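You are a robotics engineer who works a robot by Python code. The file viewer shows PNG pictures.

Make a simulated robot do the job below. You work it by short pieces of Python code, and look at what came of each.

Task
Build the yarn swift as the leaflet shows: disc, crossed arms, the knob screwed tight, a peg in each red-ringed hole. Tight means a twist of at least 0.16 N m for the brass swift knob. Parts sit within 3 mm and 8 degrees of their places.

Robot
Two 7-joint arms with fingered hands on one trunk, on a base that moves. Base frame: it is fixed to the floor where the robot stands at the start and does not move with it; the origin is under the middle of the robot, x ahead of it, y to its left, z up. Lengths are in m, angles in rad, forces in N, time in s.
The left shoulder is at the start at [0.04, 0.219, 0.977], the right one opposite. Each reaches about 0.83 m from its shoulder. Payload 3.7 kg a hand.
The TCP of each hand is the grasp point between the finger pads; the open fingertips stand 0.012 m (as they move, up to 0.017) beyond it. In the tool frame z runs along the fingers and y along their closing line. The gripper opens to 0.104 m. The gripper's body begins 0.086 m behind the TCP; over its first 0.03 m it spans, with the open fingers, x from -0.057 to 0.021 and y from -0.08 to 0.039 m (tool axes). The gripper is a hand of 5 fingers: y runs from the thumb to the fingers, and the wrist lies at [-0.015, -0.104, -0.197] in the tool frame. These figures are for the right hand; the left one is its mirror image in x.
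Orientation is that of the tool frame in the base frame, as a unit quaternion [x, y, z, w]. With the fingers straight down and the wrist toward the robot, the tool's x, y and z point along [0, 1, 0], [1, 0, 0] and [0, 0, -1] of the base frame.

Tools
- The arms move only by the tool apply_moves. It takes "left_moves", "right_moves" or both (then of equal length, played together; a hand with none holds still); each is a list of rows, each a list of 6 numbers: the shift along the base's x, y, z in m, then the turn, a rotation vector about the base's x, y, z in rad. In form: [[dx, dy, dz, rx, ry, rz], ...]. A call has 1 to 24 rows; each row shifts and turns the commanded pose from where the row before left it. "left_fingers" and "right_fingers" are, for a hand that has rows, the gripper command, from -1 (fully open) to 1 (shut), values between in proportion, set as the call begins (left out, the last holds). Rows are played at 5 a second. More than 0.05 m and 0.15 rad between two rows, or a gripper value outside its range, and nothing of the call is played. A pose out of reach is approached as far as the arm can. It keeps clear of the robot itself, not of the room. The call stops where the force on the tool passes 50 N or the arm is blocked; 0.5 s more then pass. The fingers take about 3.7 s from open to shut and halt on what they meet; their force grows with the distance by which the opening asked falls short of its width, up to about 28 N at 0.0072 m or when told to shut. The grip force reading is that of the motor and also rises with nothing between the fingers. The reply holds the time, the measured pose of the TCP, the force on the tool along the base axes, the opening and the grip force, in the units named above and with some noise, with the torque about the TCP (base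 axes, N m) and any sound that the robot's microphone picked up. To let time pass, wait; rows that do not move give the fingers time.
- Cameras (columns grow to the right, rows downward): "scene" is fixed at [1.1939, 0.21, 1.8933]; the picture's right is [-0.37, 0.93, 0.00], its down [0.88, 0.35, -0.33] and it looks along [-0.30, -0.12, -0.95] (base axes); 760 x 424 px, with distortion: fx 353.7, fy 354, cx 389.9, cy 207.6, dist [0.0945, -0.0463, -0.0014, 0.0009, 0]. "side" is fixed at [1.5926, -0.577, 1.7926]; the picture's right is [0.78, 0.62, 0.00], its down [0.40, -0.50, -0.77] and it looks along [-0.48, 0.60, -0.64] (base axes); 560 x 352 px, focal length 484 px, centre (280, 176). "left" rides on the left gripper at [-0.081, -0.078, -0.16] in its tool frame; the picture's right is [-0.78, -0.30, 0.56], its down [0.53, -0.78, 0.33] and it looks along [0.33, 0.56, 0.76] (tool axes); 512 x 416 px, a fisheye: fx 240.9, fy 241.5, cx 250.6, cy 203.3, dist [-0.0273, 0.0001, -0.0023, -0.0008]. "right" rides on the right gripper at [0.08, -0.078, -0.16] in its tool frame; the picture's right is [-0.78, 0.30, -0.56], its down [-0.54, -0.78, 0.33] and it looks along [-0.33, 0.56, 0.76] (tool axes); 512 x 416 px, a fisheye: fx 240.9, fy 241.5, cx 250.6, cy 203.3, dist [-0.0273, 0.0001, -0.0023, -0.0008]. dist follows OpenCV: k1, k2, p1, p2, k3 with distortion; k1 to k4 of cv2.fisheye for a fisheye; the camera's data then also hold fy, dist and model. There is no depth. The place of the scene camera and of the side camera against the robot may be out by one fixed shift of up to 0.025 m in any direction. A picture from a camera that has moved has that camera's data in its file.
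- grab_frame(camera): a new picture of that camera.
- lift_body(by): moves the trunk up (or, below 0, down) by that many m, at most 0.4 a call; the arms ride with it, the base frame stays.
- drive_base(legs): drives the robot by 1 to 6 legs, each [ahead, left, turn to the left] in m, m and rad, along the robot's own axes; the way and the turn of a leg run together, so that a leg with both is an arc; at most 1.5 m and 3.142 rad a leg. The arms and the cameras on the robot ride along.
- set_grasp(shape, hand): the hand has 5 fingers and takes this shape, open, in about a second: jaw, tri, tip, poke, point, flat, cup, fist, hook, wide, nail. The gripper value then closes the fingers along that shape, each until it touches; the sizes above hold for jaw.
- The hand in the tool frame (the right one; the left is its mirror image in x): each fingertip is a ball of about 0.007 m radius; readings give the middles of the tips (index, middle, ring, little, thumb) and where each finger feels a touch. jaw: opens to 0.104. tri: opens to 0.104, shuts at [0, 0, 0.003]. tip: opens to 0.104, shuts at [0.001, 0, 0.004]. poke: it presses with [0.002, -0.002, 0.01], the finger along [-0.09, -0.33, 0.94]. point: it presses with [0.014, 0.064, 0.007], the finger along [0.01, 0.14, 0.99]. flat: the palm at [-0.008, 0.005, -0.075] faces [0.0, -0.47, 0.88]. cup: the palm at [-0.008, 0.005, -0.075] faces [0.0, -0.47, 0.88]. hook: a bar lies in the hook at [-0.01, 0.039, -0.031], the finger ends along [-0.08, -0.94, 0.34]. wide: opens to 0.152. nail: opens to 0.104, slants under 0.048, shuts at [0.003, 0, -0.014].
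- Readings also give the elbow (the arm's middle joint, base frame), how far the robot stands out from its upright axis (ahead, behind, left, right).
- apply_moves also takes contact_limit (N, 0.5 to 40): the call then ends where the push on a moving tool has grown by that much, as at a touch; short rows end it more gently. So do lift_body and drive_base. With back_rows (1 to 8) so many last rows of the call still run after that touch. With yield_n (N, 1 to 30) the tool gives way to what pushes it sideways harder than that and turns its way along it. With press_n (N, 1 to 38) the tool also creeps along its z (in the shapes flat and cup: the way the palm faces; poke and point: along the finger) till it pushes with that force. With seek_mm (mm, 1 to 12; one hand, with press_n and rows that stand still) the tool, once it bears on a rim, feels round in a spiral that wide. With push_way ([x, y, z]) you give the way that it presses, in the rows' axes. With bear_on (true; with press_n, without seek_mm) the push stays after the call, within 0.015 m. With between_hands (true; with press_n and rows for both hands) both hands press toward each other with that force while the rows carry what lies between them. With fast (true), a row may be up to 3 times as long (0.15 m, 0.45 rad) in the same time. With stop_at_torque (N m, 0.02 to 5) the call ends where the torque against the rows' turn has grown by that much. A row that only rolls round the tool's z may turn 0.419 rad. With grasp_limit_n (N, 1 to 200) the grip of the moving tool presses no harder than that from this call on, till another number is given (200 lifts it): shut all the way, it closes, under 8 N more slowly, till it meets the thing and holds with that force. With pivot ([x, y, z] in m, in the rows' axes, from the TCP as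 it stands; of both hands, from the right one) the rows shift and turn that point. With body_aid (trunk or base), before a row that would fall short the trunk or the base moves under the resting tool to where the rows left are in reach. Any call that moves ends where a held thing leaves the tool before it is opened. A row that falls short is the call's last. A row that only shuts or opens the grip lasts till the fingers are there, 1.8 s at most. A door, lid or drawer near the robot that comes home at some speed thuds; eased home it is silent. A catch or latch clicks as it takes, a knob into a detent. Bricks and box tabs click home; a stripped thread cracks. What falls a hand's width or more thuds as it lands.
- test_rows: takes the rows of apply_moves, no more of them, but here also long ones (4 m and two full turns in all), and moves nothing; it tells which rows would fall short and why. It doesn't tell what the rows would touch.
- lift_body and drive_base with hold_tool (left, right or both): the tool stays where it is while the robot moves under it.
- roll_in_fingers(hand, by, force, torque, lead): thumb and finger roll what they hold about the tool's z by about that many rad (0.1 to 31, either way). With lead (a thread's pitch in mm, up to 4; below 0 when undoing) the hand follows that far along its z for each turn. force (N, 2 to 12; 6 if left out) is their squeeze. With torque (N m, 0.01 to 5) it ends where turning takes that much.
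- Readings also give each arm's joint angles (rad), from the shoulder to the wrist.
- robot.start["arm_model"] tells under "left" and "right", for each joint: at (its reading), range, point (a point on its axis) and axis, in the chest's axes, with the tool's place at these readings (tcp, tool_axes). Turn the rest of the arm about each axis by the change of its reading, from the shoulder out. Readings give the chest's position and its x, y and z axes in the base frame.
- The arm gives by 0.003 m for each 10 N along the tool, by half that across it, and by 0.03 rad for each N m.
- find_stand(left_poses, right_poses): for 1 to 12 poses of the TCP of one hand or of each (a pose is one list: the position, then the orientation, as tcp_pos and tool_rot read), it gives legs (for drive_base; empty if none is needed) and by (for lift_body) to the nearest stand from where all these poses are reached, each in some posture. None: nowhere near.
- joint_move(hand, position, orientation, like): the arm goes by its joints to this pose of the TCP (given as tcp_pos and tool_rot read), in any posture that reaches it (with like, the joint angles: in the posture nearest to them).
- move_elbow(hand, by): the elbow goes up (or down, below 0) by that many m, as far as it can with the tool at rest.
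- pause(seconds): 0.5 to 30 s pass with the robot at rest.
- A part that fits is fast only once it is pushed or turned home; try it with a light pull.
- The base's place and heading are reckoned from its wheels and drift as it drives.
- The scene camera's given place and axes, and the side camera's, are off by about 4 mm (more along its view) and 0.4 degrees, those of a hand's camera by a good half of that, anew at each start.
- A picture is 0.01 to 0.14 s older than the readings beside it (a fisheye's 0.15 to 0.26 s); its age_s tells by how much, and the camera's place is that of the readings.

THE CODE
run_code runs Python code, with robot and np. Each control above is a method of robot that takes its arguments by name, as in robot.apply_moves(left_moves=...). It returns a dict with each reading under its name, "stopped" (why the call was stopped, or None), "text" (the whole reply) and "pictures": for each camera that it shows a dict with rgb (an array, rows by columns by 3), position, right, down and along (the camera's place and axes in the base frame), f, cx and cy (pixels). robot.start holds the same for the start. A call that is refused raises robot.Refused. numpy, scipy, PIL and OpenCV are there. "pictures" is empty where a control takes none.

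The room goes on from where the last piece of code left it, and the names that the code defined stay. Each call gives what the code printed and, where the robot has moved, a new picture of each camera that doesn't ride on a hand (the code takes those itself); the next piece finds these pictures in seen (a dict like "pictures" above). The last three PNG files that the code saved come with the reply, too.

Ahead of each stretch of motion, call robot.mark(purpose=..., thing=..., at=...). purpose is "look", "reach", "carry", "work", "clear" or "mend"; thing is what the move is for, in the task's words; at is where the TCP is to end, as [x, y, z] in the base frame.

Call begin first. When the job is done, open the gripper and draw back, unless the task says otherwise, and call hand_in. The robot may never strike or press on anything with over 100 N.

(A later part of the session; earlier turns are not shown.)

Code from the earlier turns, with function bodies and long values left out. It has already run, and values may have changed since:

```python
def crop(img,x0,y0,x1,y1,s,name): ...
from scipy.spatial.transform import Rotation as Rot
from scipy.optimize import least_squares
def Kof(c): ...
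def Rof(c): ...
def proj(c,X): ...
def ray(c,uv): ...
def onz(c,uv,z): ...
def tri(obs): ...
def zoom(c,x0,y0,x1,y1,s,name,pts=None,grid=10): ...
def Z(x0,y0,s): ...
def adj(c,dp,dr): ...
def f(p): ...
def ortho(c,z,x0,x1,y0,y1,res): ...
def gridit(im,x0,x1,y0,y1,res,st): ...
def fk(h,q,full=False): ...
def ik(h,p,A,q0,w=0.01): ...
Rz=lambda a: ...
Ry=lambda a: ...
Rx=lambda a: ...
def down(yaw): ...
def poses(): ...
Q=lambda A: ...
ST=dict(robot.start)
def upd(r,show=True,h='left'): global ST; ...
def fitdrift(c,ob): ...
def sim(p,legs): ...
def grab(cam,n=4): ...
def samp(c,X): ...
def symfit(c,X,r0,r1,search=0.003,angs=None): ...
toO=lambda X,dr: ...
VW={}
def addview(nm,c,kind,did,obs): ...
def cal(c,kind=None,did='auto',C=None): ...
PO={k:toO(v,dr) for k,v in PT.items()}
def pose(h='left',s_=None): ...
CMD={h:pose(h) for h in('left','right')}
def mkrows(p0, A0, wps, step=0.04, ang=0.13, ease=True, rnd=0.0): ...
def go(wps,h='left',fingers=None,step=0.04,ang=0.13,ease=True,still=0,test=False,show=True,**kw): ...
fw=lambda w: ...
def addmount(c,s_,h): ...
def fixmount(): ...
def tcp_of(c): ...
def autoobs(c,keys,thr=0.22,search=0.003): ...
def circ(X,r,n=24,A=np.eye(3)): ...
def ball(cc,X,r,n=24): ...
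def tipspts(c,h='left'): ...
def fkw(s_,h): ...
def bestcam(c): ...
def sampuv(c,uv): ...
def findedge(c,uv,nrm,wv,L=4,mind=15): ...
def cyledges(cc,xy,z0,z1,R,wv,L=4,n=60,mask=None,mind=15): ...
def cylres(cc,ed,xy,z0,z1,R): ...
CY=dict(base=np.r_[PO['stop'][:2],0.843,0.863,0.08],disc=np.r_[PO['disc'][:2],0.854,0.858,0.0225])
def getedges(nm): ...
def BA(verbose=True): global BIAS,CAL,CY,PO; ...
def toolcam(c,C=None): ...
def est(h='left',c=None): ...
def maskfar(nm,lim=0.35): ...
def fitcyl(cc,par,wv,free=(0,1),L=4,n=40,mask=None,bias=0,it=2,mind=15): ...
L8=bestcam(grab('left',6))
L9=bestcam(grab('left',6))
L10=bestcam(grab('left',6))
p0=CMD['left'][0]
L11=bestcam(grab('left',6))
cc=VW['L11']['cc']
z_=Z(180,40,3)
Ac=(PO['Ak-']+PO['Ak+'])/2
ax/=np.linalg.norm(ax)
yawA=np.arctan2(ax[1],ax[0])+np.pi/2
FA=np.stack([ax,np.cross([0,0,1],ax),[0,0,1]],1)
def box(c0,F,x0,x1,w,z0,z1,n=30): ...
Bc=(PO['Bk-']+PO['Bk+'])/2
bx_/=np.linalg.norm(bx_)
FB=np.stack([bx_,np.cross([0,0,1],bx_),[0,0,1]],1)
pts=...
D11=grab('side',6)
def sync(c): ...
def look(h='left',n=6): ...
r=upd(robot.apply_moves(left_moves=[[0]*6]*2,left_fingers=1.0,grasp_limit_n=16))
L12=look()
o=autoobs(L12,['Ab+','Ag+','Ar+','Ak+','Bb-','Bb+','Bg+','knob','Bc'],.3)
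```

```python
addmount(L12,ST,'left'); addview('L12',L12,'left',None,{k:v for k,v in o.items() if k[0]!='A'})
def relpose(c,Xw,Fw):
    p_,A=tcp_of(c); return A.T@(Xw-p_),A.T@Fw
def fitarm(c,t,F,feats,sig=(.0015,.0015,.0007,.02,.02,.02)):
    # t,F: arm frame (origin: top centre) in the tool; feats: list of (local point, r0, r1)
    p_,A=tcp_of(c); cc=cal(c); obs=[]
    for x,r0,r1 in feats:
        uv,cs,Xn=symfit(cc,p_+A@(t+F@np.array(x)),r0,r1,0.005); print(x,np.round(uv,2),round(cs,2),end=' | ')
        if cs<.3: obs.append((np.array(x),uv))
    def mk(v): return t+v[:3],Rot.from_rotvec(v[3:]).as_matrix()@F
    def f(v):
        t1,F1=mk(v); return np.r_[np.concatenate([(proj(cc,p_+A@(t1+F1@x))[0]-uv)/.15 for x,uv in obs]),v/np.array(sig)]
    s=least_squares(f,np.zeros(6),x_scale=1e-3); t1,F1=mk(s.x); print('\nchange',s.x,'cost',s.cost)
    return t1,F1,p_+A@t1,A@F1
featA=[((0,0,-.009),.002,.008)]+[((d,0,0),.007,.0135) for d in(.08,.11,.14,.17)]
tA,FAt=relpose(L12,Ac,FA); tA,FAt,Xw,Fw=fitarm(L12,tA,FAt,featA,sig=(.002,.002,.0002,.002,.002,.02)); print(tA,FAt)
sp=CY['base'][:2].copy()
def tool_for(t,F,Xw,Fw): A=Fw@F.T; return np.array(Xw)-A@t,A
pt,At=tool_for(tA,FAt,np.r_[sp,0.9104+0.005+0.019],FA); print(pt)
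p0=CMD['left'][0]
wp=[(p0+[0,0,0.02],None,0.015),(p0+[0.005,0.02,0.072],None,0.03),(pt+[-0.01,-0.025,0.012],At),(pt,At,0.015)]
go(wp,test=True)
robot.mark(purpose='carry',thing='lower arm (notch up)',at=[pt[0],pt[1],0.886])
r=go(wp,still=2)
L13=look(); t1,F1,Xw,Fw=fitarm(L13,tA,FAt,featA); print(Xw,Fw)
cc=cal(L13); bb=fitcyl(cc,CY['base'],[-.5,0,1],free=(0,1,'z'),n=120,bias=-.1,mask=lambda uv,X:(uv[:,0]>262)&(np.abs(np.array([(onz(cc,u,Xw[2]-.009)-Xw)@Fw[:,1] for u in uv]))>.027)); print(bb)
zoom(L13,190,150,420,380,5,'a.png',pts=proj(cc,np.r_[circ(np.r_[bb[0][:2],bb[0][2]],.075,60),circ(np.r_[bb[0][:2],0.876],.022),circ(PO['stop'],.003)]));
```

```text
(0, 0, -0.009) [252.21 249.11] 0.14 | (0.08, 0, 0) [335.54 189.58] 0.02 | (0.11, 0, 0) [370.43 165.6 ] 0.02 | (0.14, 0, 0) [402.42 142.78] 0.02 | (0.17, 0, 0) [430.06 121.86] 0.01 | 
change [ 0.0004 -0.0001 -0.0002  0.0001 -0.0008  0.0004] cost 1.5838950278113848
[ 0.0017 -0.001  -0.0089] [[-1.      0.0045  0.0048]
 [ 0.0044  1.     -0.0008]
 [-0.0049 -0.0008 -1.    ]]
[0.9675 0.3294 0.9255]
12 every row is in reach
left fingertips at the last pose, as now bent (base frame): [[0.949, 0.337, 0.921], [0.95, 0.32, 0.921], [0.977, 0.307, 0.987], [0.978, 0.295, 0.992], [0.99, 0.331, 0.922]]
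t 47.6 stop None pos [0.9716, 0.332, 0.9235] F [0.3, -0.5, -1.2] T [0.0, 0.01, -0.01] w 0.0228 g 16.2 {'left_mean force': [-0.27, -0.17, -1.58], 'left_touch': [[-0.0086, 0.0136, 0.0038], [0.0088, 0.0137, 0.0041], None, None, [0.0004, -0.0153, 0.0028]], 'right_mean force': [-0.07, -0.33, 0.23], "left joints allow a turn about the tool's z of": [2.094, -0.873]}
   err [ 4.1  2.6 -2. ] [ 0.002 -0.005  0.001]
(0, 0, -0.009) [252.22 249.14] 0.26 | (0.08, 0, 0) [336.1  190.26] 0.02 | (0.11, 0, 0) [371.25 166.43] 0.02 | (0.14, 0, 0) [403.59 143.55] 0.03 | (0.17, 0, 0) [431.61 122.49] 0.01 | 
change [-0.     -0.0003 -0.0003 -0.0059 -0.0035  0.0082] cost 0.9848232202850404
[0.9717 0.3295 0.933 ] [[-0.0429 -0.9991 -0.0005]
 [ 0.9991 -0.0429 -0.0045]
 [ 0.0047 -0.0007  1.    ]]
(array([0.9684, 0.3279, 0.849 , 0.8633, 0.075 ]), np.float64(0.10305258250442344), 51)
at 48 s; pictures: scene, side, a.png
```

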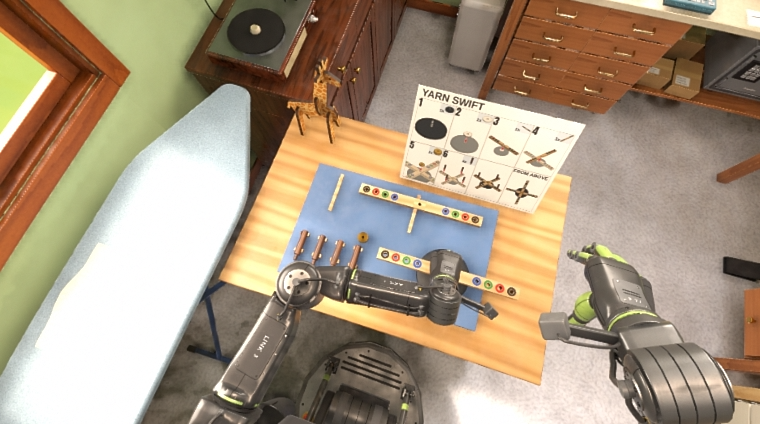

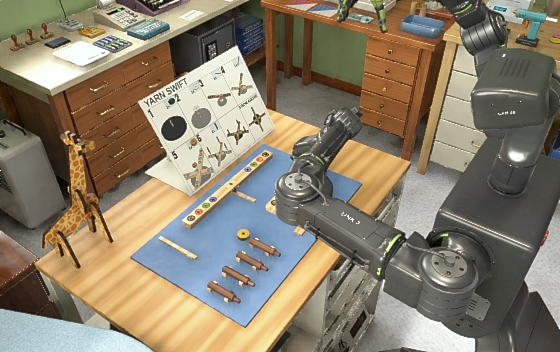

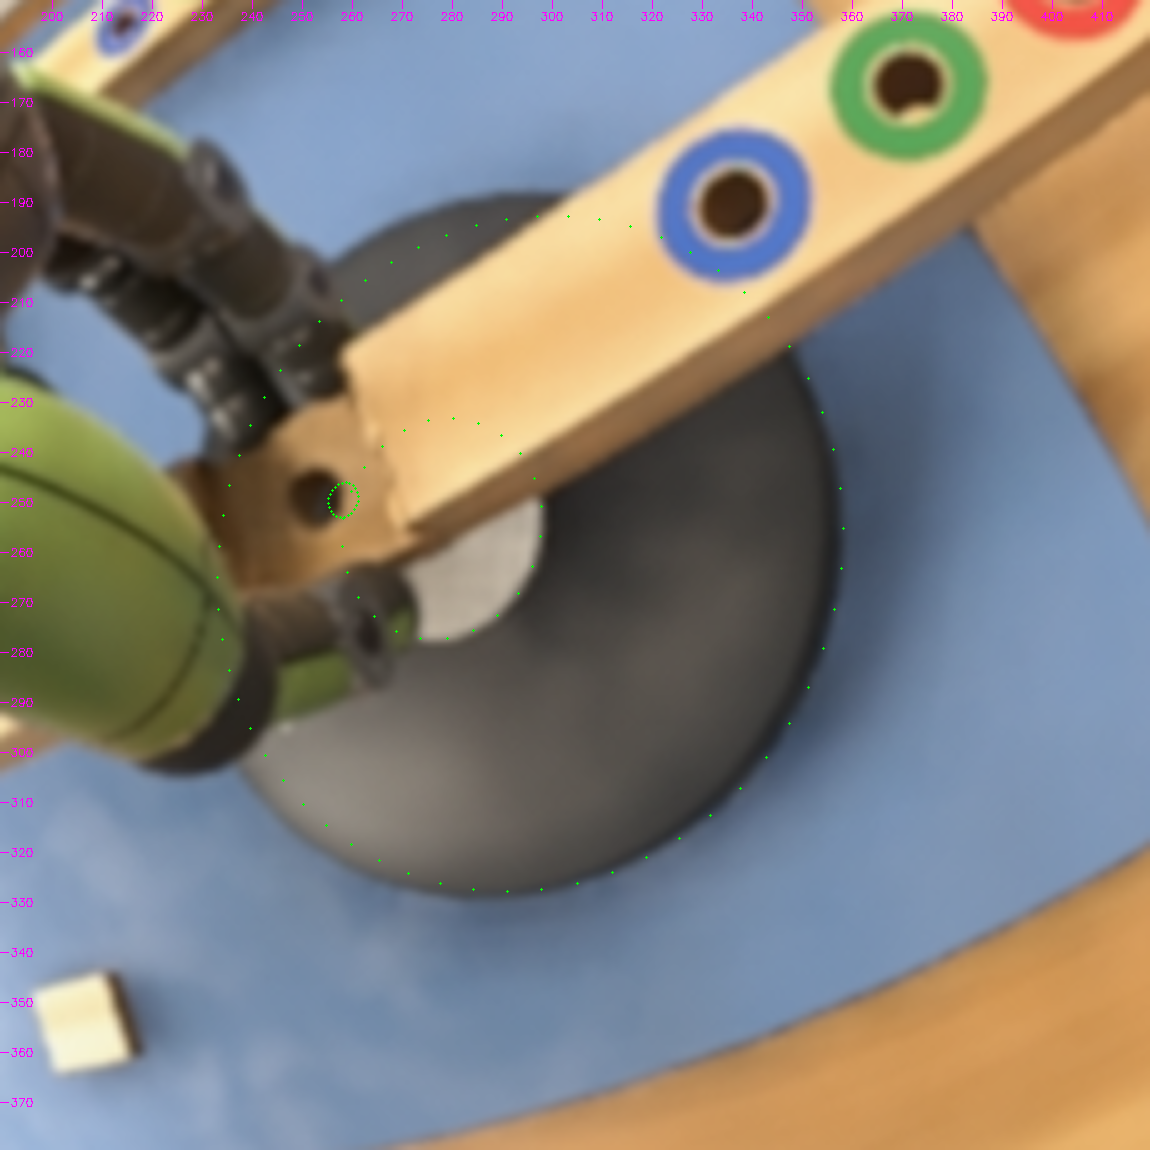

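```python
def basefit(c,Xw=None,Fw=None,extra=None):
    cc=cal(c)
    def mask(uv,X):
        m=uv[:,0]>262
        if Xw is not None: m&=np.abs(np.array([(onz(cc,u,Xw[2]-.009)-Xw)@Fw[:,1] for u in uv]))>.027
        if extra is not None: m&=extra(uv,X)
        return m
    return fitcyl(cc,CY['base'],[-.5,0,1],free=(0,1,'z'),n=120,bias=-.1,mask=mask)
off=Xw[:2]-bb[0][:2]; p0=CMD['left'][0]-np.r_[off,0]
r=go([(p0+[0,0,-0.001],None,0.004),(p0+[0,0,-0.0155],None,0.004)],ease=False,still=2,contact_limit=4)
L14=look(); t1,F1,Xw,Fw=fitarm(L14,t1,F1,featA[1:],sig=(.0003,.0003,.0003,.005,.01,.01)); print(Xw,Fw[2]); bb=basefit(L14,Xw,Fw); print(bb); cc=cal(L14)
zoom(L14,220,215,300,290,12,'a.png',pts=proj(cc,np.r_[circ(np.r_[bb[0][:2],0.876],.022),circ(np.r_[bb[0][:2],PO['stop'][2]],.003)]));
```

```text
t 49.5 stop None pos [0.9666, 0.3293, 0.9088] F [-0.7, -0.8, -0.5] T [0.01, -0.02, -0.01] w 0.0228 g 16.0 {'left_mean force': [0.07, -0.01, -1.31], 'left_touch': [[-0.0096, 0.0142, 0.0039], [0.0092, 0.0141, 0.0032], None, None, [-0.0001, -0.0165, 0.0032]], 'right_mean force': [0.01, -0.17, -0.12], "left joints allow a turn about the tool's z of": [2.094, -0.873]}
   err [-0.5 -0.1  0.5] [0.001 0.002 0.   ]
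(0.08, 0, 0) [336.05 190.2 ] 0.02 | (0.11, 0, 0) [371.18 166.34] 0.02 | (0.14, 0, 0) [403.56 143.38] 0.03 | (0.17, 0, 0) [431.59 122.31] 0.02 | 
change [ 0.     -0.      0.      0.     -0.0014 -0.0004] cost 0.5087751549766086
[0.9676 0.3273 0.918 ] [ 0.0075 -0.0005  1.    ]
(array([0.9685, 0.3285, 0.8489, 0.8632, 0.075 ]), np.float64(0.08275812094688628), 51)
at 50 s; pictures: scene, side, a.png
```

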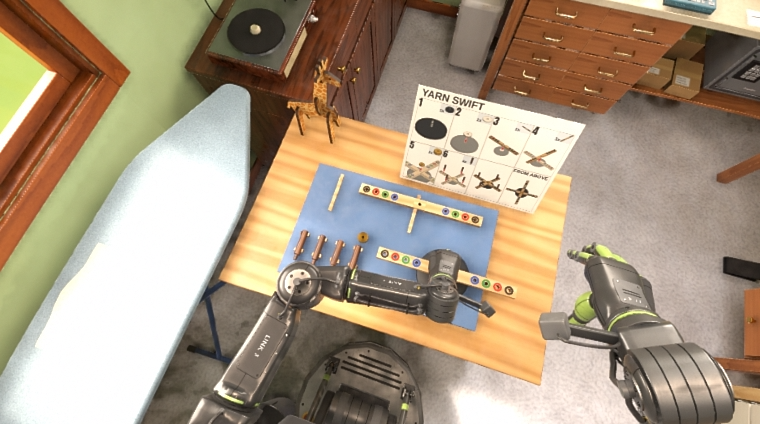

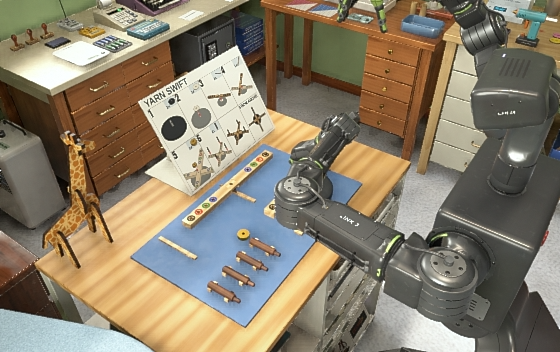

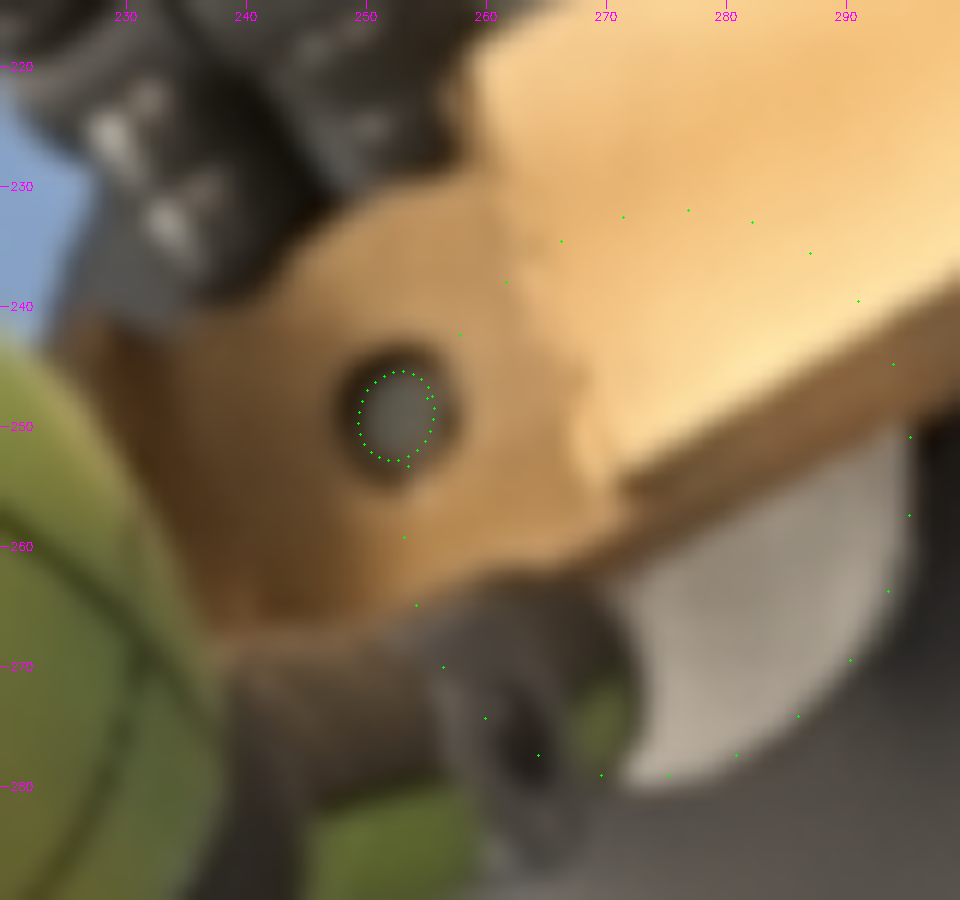

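```python
p0=CMD['left'][0]+[0.0007,0.0009,0]
r=go([(p0+[0,0,-0.002],None,0.003),(np.r_[p0[:2],0.8862],None,0.004)],ease=False,still=2,contact_limit=4)
L15=look(); t1,F1,Xw,Fw=fitarm(L15,t1,F1,featA[1:],sig=(.0003,.0003,.0003,.005,.01,.01)); print(Xw,Fw[2]); bb=basefit(L15,Xw,Fw); print(bb); cc=cal(L15)
zoom(L15,210,205,310,300,10,'a.png',pts=proj(cc,np.r_[circ(np.r_[bb[0][:2],0.876],.022),circ(np.r_[bb[0][:2],PO['stop'][2]],.003)]));
```

```text
t 50.7 stop stopped in row 4 (left hand): the force on the tool changed by as much as was asked; the commanded pose now lies on the row's line, as far along as the tool got pos [0.9658, 0.3294, 0.9047] F [1.9, -0.1, -1.9] T [0.05, -0.07, 0.0] w 0.0222 g 16.1 {'left_touch': [[-0.0091, 0.0137, 0.0044], [0.0092, 0.0139, 0.0042], None, None, [0.0005, -0.0159, 0.0032]], "left joints allow a turn about the tool's z of": [2.094, -0.873], 'stopped in row 4 (left hand)': "the force on the tool changed by as much as was asked; the commanded pose now lies on the row's line, as far along as the tool got"}
(0.08, 0, 0) [335.91 190.13] 0.01 | (0.11, 0, 0) [371.03 166.01] 0.02 | (0.14, 0, 0) [403.43 142.87] 0.03 | (0.17, 0, 0) [431.37 121.55] 0.01 | 
change [ 0.     -0.0002  0.0001  0.     -0.0046 -0.0022] cost 1.1766662170793738
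[0.9674 0.3272 0.9135] [ 0.0115 -0.0026  0.9999]
(array([0.9681, 0.3269, 0.8488, 0.8631, 0.075 ]), np.float64(0.08226069352656064), 50)
at 51 s; pictures: scene, side, a.png
```

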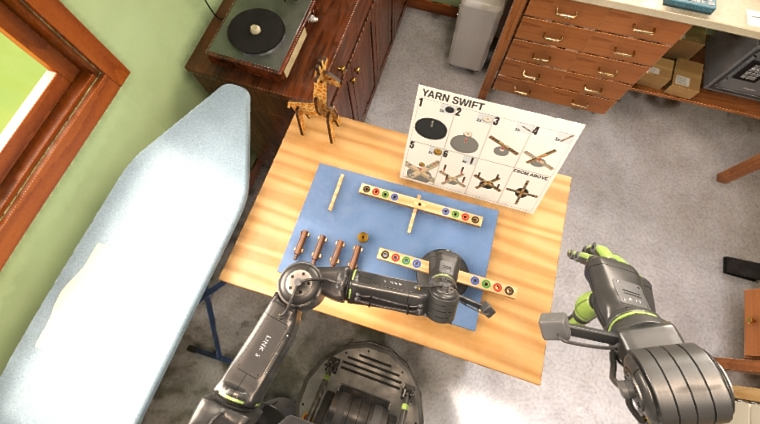

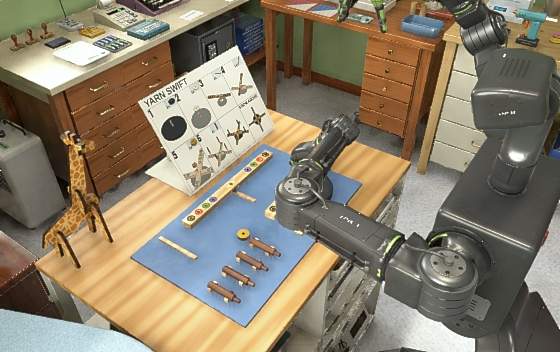

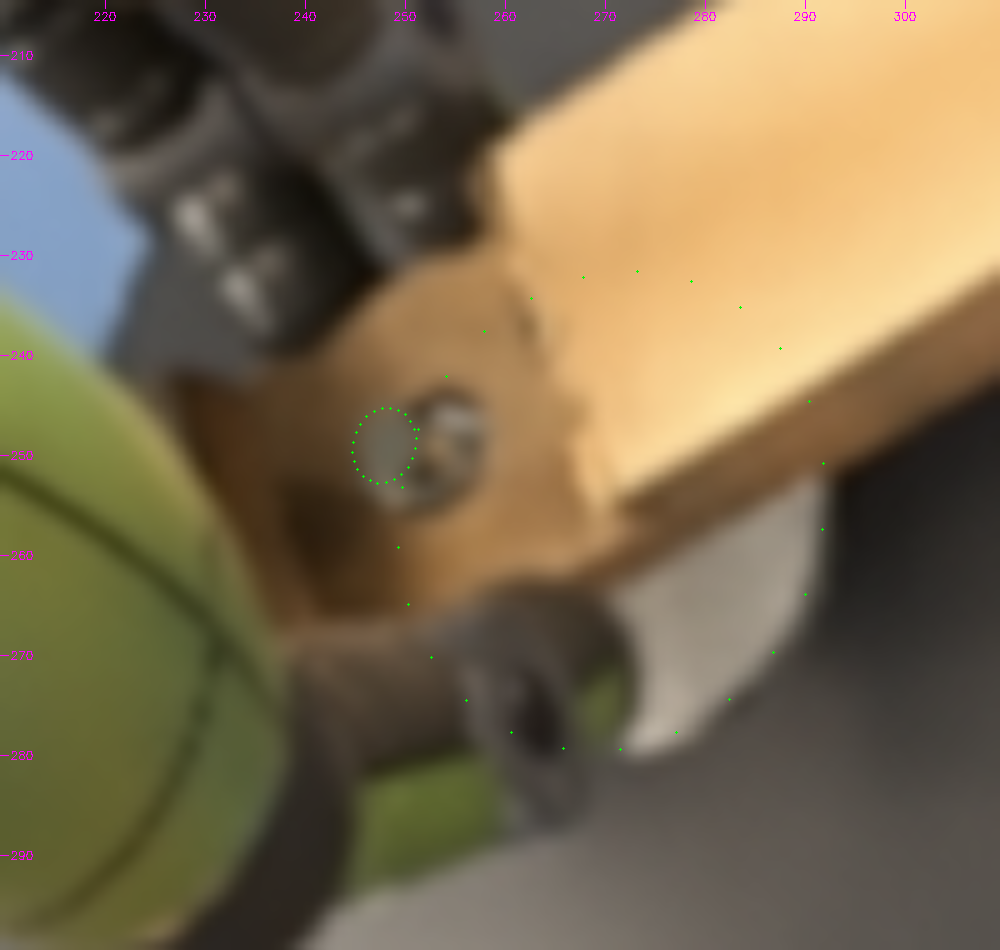

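```python
p0=CMD['left'][0]+[0.0011,-0.0003,0]
r=go([(p0,None,0.0012),(np.r_[p0[:2],0.8862],None,0.004)],ease=False,still=2,contact_limit=5)
L16=look(); t1,F1,Xw,Fw=fitarm(L16,t1,F1,featA[1:],sig=(.0003,.0003,.0003,.005,.01,.01)); print(Xw,Fw[2]); bb=basefit(L16,Xw,Fw); print(bb); cc=cal(L16)
zoom(L16,210,205,310,300,10,'a.png',pts=proj(cc,np.r_[circ(np.r_[bb[0][:2],0.876],.022),circ(np.r_[bb[0][:2],PO['stop'][2]],.003)]));
```

```text
t 52.5 stop None pos [0.9654, 0.3298, 0.8886] F [0.0, 1.1, 2.5] T [0.01, 0.08, 0.03] w 0.0231 g 15.8 {'left_mean force': [-0.1, 0.65, 1.48], 'left_touch': [[-0.0093, 0.0143, 0.0036], [0.0102, 0.0141, 0.0059], None, None, [-0.0002, -0.0157, 0.0031]], 'right_mean force': [0.06, 0.13, 0.12], "left joints allow a turn about the tool's z of": [2.094, -0.873]}
   err [-1.6  1.3  2.4] [-0.     0.004  0.001]
(0.08, 0, 0) [336.24 190.36] 0.01 | (0.11, 0, 0) [371.3  166.51] 0.02 | (0.14, 0, 0) [403.52 143.58] 0.03 | (0.17, 0, 0) [431.35 122.57] 0.01 | 
change [-0.0001 -0.      0.0001  0.      0.0071 -0.0006] cost 0.8125569318734751
[0.9682 0.3277 0.8972] [0.0041 0.0009 1.    ]
(array([0.9683, 0.3279, 0.8493, 0.8637, 0.075 ]), np.float64(0.0694999524737498), 46)
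at 53 s; pictures: scene, side, a.png
```

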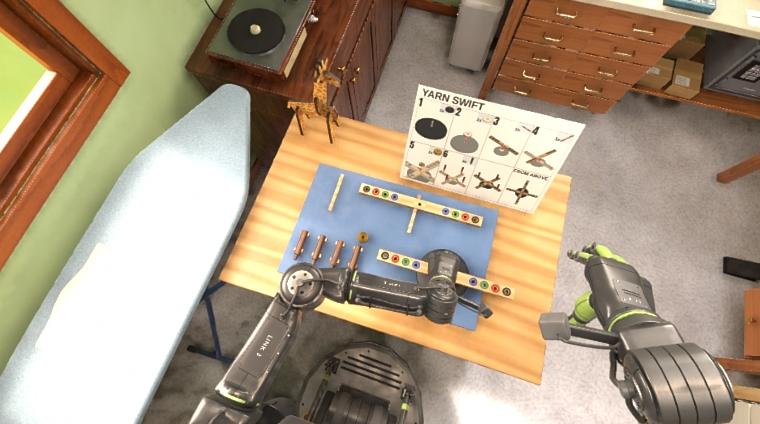

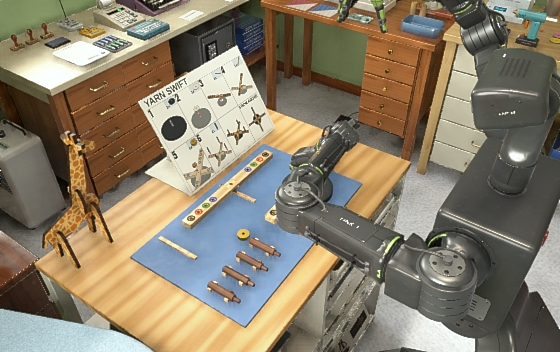

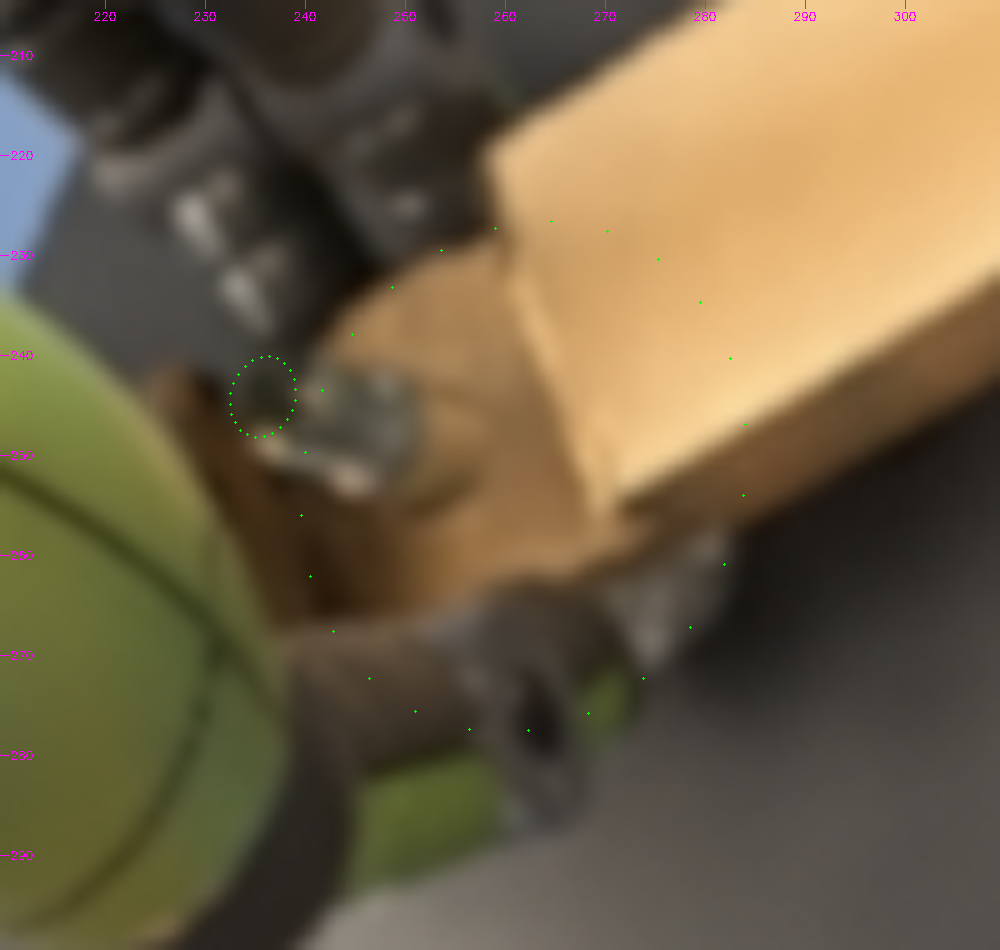

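```python
robot.mark(purpose='clear',thing='lower arm (notch up)',at=[0.966,0.329,0.935])
r=upd(robot.apply_moves(left_moves=[[0,0,0.001,0,0,0],[0]*6,[0]*6],left_fingers=fw(0.046)))
CMD['left']=(CMD['left'][0]+[0,0,0.001],CMD['left'][1])
p0=CMD['left'][0]; yawB=np.arctan2(bx_[1],bx_[0])+np.pi/2; gB=Bc-0.034*bx_; print(Bc,gB,yawB)
wp=[(np.r_[p0[:2],0.932],None,0.025),([0.90,0.27,0.94],None),(np.r_[gB[:2]+[0.012,0.012],0.912],down(yawB)),(np.r_[gB[:2],0.89],None,0.02)]
go(wp,test=True)
robot.mark(purpose='reach',thing='upper arm (notch down)',at=[gB[0],gB[1],0.863])
r=go(wp,still=2)
L17=look(); addmount(L17,ST,'left'); R17=bestcam(grab('right',6)); S17=grab('scene',6)
o=autoobs(L17,['Bb-','Bb+','Bg+','Br+','Bk+','Bc','knob'],.3); print(CMD['left'][0])
zoom(L17,0,0,512,416,2,'a.png',grid=20,pts=proj(cal(L17),list(PO.values())));
def ringsat(c,c0,F,ds=(-.17,-.14,-.11,-.08,.08,.11,.14,.17),search=.005,thr=.25):
    cc=cal(c); out=[]
    for d in ds:
        uv=proj(cc,c0+F[:,0]*d)[0]
        if not(12<uv[0]<c['rgb'].shape[1]-12 and 12<uv[1]<c['rgb'].shape[0]-12): continue
        uv,cs,Xn=symfit(cc,c0+F[:,0]*d,.007,.0135,search)
        if cs<thr: out.append((d,uv,Xn))
    return out
c0=np.r_[sp,0.8945]
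for c in (R17,S17): print([(d,np.round(FA.T@(X-c0)*1e3,1)[:2]) for d,uv,X in ringsat(c,c0,FA)])
```

```text
t 54.0 stop None pos [0.9664, 0.3294, 0.8868] F [-0.1, -0.4, -0.1] T [0.01, 0.01, -0.02] w 0.0456 g 0.0 {'left_mean force': [-0.2, -0.01, 0.78], 'right_mean force': [0.18, -0.17, -0.11], "left joints allow a turn about the tool's z of": [2.094, -0.873]}
[0.788  0.2024 0.867 ] [0.7894 0.1684 0.867 ] 3.182554456242788
10 every row is in reach
left fingertips at the last pose, as now bent (base frame): [[0.76, 0.176, 0.884], [0.758, 0.158, 0.884], [0.797, 0.143, 0.949], [0.799, 0.132, 0.954], [0.821, 0.17, 0.885]]
t 56.5 stop None pos [0.7887, 0.1687, 0.888] F [-1.5, 0.5, -0.1] T [-0.01, 0.01, 0.03] w 0.0459 g 0.0 {'left_mean force': [-0.61, 0.46, -0.2], 'right_mean force': [-0.15, 0.4, -0.01], "left joints allow a turn about the tool's z of": [0.873, -0.524]}
   err [-0.7  0.3 -2. ] [0.003 0.    0.004]
Bb+ 0.02 [-0.3  0.7] | Bg+ 0.02 [-0.5  0.9] | Br+ 0.03 [-0.4  0.7] | Bk+ 0.02 [-0.4  1. ] | Bc 0.04 [0.1 0.8] | 
[0.7885 0.1685 0.8883]
[(-0.17, array([-168.2,   -0.9])), (-0.14, array([-138.5,   -0.4])), (-0.11, array([-108.2,   -0.1])), (-0.08, array([-78.2,   0.4])), (0.08, array([81.6,  2.4])), (0.11, array([111.4,   2.8])), (0.14, array([141.5,   3.2])), (0.17, array([171.9,   3.8]))]
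[(-0.17, array([-169.9,   -2.7])), (-0.14, array([-139.9,   -2.3])), (-0.11, array([-109.9,   -1.9])), (-0.08, array([-79.7,  -1.2])), (0.08, array([80.4,  0.9])), (0.11, array([110.2,   1.3])), (0.14, array([140.4,   1.7])), (0.17, array([170.3,   2.3]))]
at 57 s; pictures: scene, side, a.png
```

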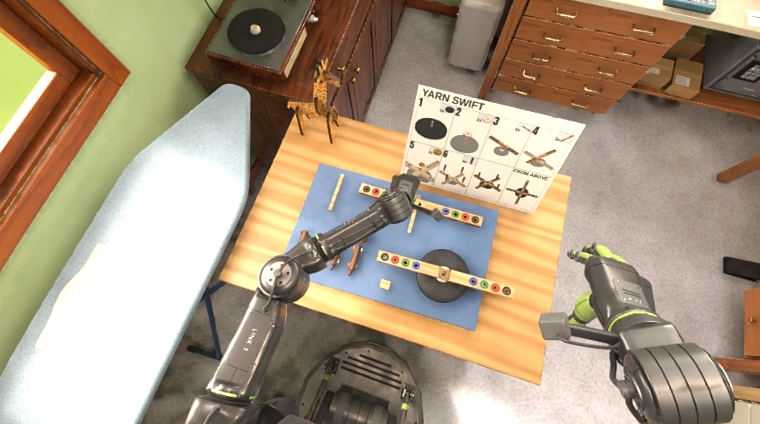

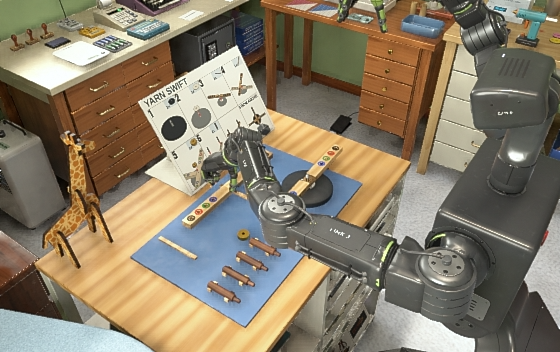

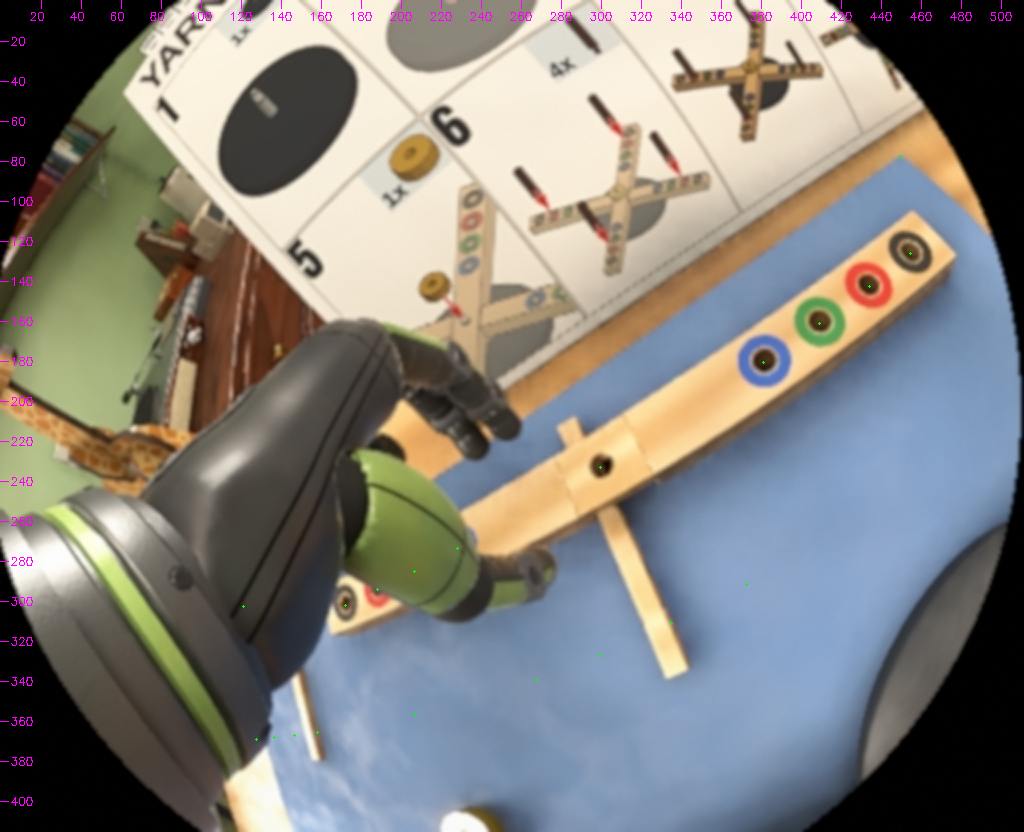

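```python
addview('L17',L17,'left',None,o); VW['L17']['obs'].update(autoobs(L17,['Bk-'],.3))
r=go([(np.r_[gB[:2]+[-0.0005,0.0005],0.8632],down(yawB))],step=0.010)
r=upd(robot.apply_moves(left_moves=[[0]*6]*2,left_fingers=1.0,grasp_limit_n=24)); print(r['left_fingertips'])
L18=look()
featB=[((0,0,0),.002,.008)]+[((d,0,0),.007,.0135) for d in(.08,.11,.14,.17)]
tB,FBt=relpose(L18,Bc,FB); tB,FBt,Xw,Fw=fitarm(L18,tB,FBt,featB,sig=(.002,.002,.0003,.002,.002,.02)); print(tB,FBt)
zoom(L18,180,40,512,400,3,'a.png');
```

```text
t 57.8 stop None pos [0.7907, 0.17, 0.8628] F [0.2, 0.6, -0.4] T [0.01, 0.02, 0.0] w 0.0459 g 0.1 {"left joints allow a turn about the tool's z of": [0.873, -0.524]}
   err [ 1.8  1.1 -0.4] [-0.004  0.004 -0.001]
t 59.5 stop None pos [0.7909, 0.17, 0.8632] F [0.2, -0.4, -0.2] T [-0.02, 0.0, 0.04] w 0.0229 g 24.2 {'left_mean force': [-0.16, 0.26, 0.09], 'left_touch': [[-0.0091, 0.0152, 0.0037], [0.0082, 0.015, 0.0027], None, None, [0.0006, -0.0152, 0.0028]], 'right_mean force': [-0.05, -0.02, 0.26], "left joints allow a turn about the tool's z of": [0.873, -0.524]}
[[-0.009, 0.0194, 0.0035], [0.0092, 0.0183, 0.0028], [0.0251, -0.0073, -0.0621], [0.0359, -0.0076, -0.0679], [-0.0002, -0.0203, 0.0029]]
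(0, 0, 0) [286.25 224.57] 0.04 | (0.08, 0, 0) [376.81 163.67] 0.01 | (0.11, 0, 0) [407.41 141.56] 0.01 | (0.14, 0, 0) [433.84 121.64] 0.03 | (0.17, 0, 0) [455.68 104.21] 0.02 | 
change [-0.0013 -0.0016 -0.     -0.     -0.0003 -0.0052] cost 1.3246794431265272
[-0.0339 -0.0003 -0.0045] [[-1.      0.0061  0.0032]
 [ 0.0061  1.      0.0013]
 [-0.0032  0.0013 -1.    ]]
at 59 s; pictures: scene, side, a.png
```

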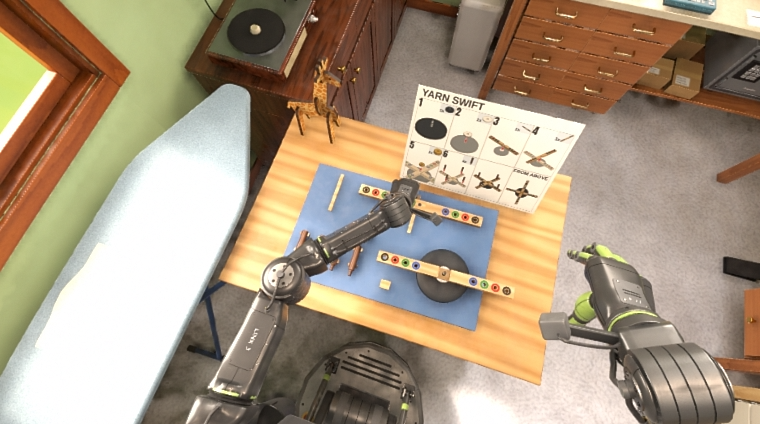

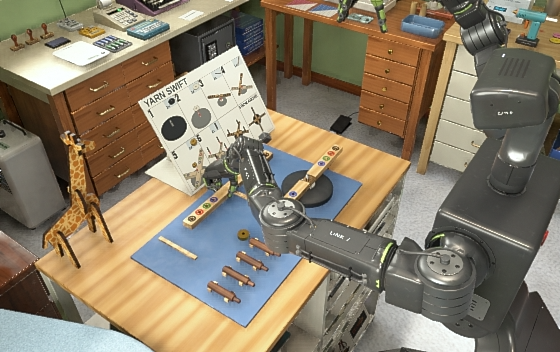

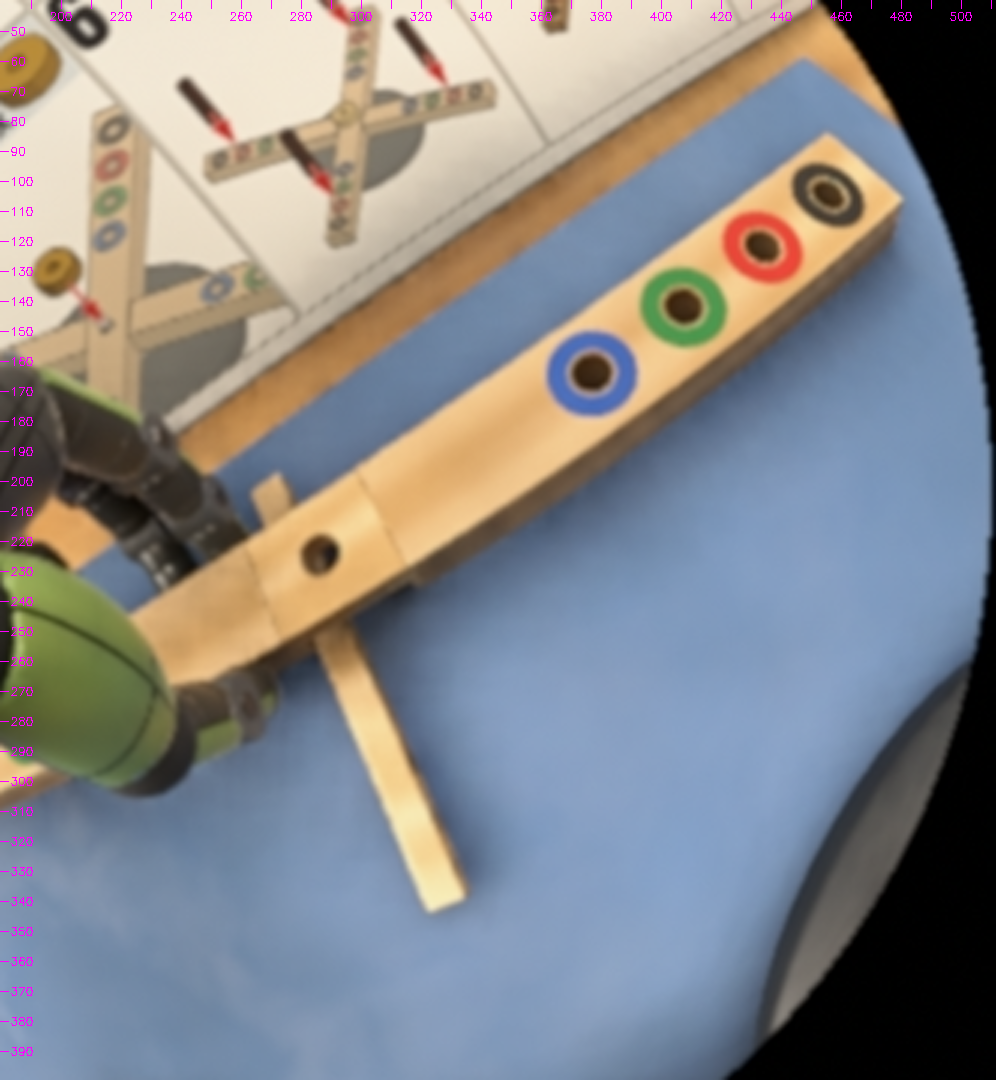

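```python
FA2=Rz(0.0145)@FA; FBgoal=Rz(-np.pi/2)@FA2
pt,At=tool_for(tB,FBt,np.r_[sp,0.8945],FBgoal)
robot.mark(purpose='carry',thing='upper arm (notch down)',at=list(map(float,pt)))
p0=CMD['left'][0]
r=go([(p0+[0,0,0.02],None,0.012),(p0+[0.015,0.01,0.078],None,0.03)])
L19=look(); tB1,FB1,Xw,Fw=fitarm(L19,tB,FBt,featB,sig=(.0005,.0005,.002,.005,.05,.02)); print(Xw,Fw)
zoom(L19,180,40,512,400,3,'a.png');
```

```text
t 61.0 stop None pos [0.8037, 0.1803, 0.9409] F [0.6, 0.1, -1.9] T [-0.06, 0.03, -0.01] w 0.023 g 23.9 {'left_touch': [[-0.0092, 0.0151, 0.0044], [0.0094, 0.0156, 0.003], None, None, [-0.0004, -0.0143, 0.0031]], "left joints allow a turn about the tool's z of": [1.047, -0.698]}
   err [-1.9  0.5  0.3] [ 0.     0.002 -0.   ]
(0, 0, 0) [285.91 225.31] 0.25 | (0.08, 0, 0) [378.81 169.51] 0.02 | (0.11, 0, 0) [408.78 149.54] 0.03 | (0.14, 0, 0) [434.59 131.65] 0.04 | (0.17, 0, 0) [447.07  96.45] 0.82 | 
change [ 0.0002 -0.0008 -0.0006  0.      0.0764  0.0113] cost 5.414644538293483
[0.8042 0.2136 0.9459] [[-0.0351 -0.9994 -0.0027]
 [ 0.9964 -0.0352  0.0766]
 [-0.0766  0.      0.9971]]
at 61 s; pictures: scene, side, a.png
```

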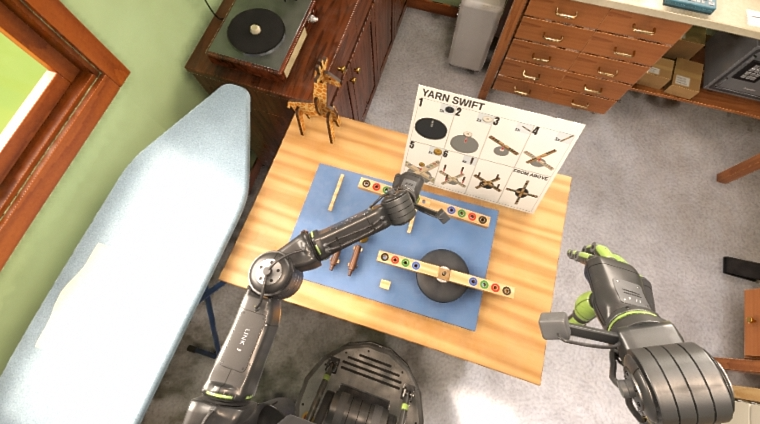

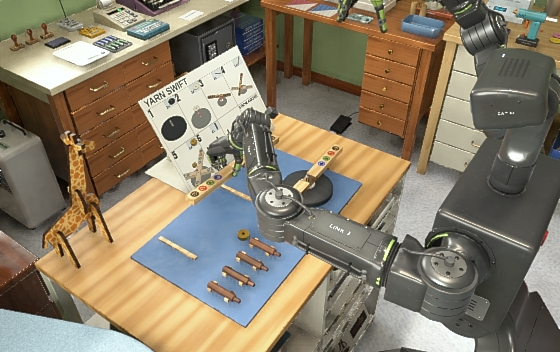

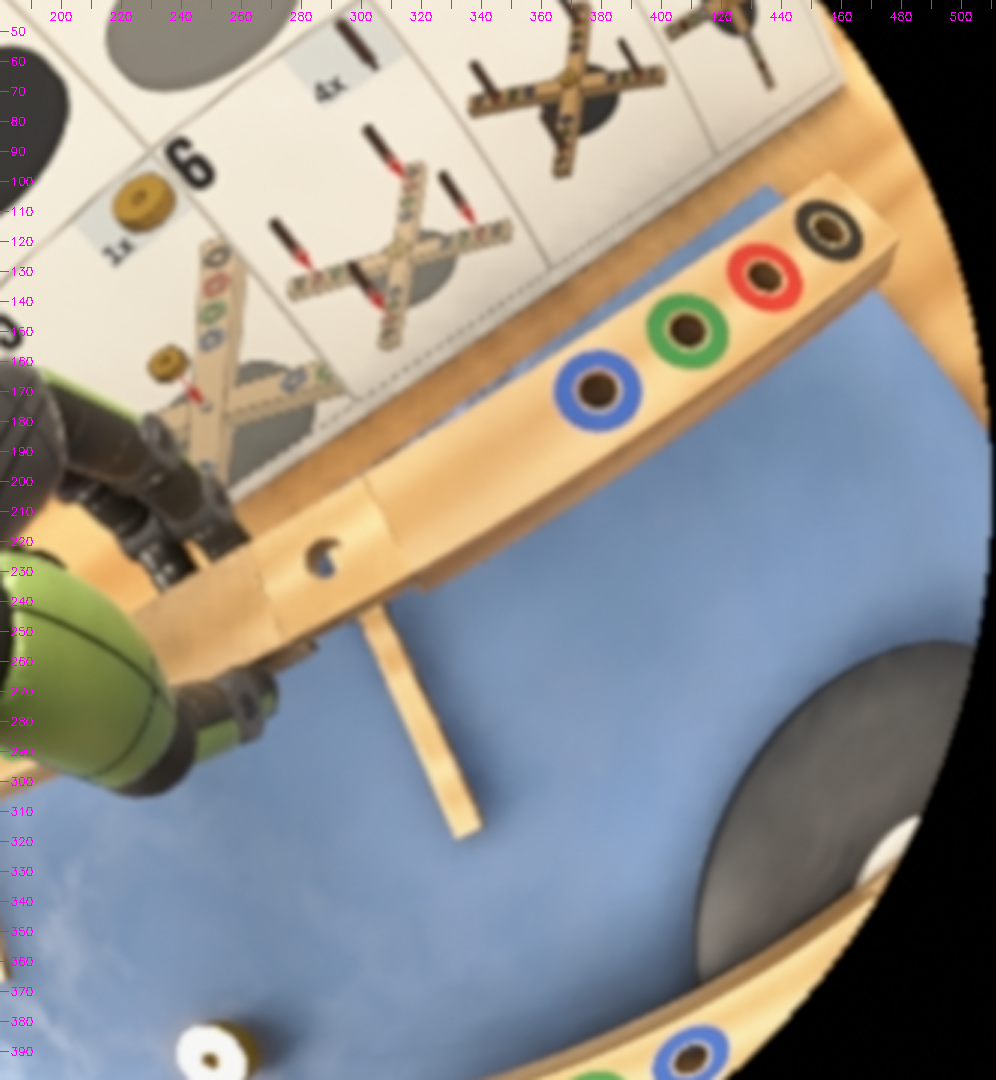

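```python
def fitarm2(c,others,t,F,g_arm,g_tool,ds=(.08,.11,.14,.17),center=True,sigg=(.0005,.0005,.0006),F_roll=None):
    p_,A=tcp_of(c); cc=cal(c); F_roll=F if F_roll is None else F_roll
    for it in range(2):
        Xw,Fw=p_+A@t,A@F
        obs=[(cc,d,uv,0) for d,uv,X in ringsat(c,Xw,Fw,ds,.006)]
        if center:
            uv,cs,X=symfit(cc,Xw,.004,.008,.003)
            if cs<.3: obs.append((cc,0.,uv,0))
        for j,o_ in enumerate(others): obs+=[(cal(o_),d,uv,j+1) for d,uv,X in ringsat(o_,Xw,Fw,search=.006,thr=.18)]
        def mk(v):
            F1=Rot.from_rotvec(v[3:6]).as_matrix()@F; return g_tool+v[:3]-F1@g_arm,F1
        def f(v):
            t1,F1=mk(v); sh=np.r_[[[0,0]],v[6:].reshape(-1,2)*1e3]
            return np.r_[np.concatenate([(proj(k,p_+A@(t1+F1[:,0]*d))[0]+sh[j]-uv)/(.5 if d==0 else .12) for k,d,uv,j in obs]),v[:3]/np.array(sigg),(F1[:,1]@F_roll[:,2])/.005,v[6:]*1e3/.6]
        s=least_squares(f,np.zeros(6+2*len(others)),x_scale=1e-3,loss='soft_l1'); t,F=mk(s.x)
    print('n',[sum(o_[3]==j for o_ in obs) for j in range(len(others)+1)],'cost %.1f'%s.cost,'grip shift',s.x[:3],'px',s.x[6:]*1e3)
    return t,F,p_+A@t,A@F
g_tool=np.array([0,0,0.003]); g_arm=FBt.T@(g_tool-tB)
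R19=bestcam(grab('right',4)); S19=grab('scene',4); D19=grab('side',4)
tB1,FB1,Xw,Fw=fitarm2(L19,[R19,S19,D19],tB1,FB1,g_arm,g_tool,F_roll=FBt); print(tB1,Xw,Fw)
pt,At=tool_for(tB1,FB1,np.r_[sp,0.9105+0.009+0.008],FBgoal); print(pt,At)
p0,A0=CMD['left']
def slerp(A0,A1,u): return Rot.from_rotvec(Rot.from_matrix(A1@A0.T).as_rotvec()*u).as_matrix()@A0
def via(u,v,z):
    return tool_for(tB1,FB1,np.r_[Xw[:2]+(sp-Xw[:2])*u,z],Rz((1-v)*(np.pi/2-0.03))@FBgoal)
wp=[via(.25,.12,.952),via(.6,.5,.952),via(.95,.92,.945),(pt,At,0.012)]
go(wp,test=True)
```

```text
n [4, 4, 6, 4] cost 4.5 grip shift [ 0.0002  0.0002 -0.0001] px [ 0.364   0.0736 -0.2839  0.4225  0.2923  0.274 ]
[-0.0341 -0.0006 -0.0024] [0.8036 0.2139 0.9433] [[-0.035  -0.9994 -0.0023]
 [ 0.9973 -0.0351  0.0641]
 [-0.064  -0.0001  0.9979]]
[0.9347 0.326  0.923 ] [[-0.9957 -0.0702  0.0603]
 [-0.07    0.9975  0.0053]
 [-0.0608  0.001  -0.9982]]
14 every row is in reach
left fingertips at the last pose, as now bent (base frame): [[0.944, 0.345, 0.919], [0.926, 0.343, 0.919], [0.907, 0.319, 0.987], [0.895, 0.316, 0.99], [0.938, 0.305, 0.92]]
at 61 s; pictures: scene, side
```

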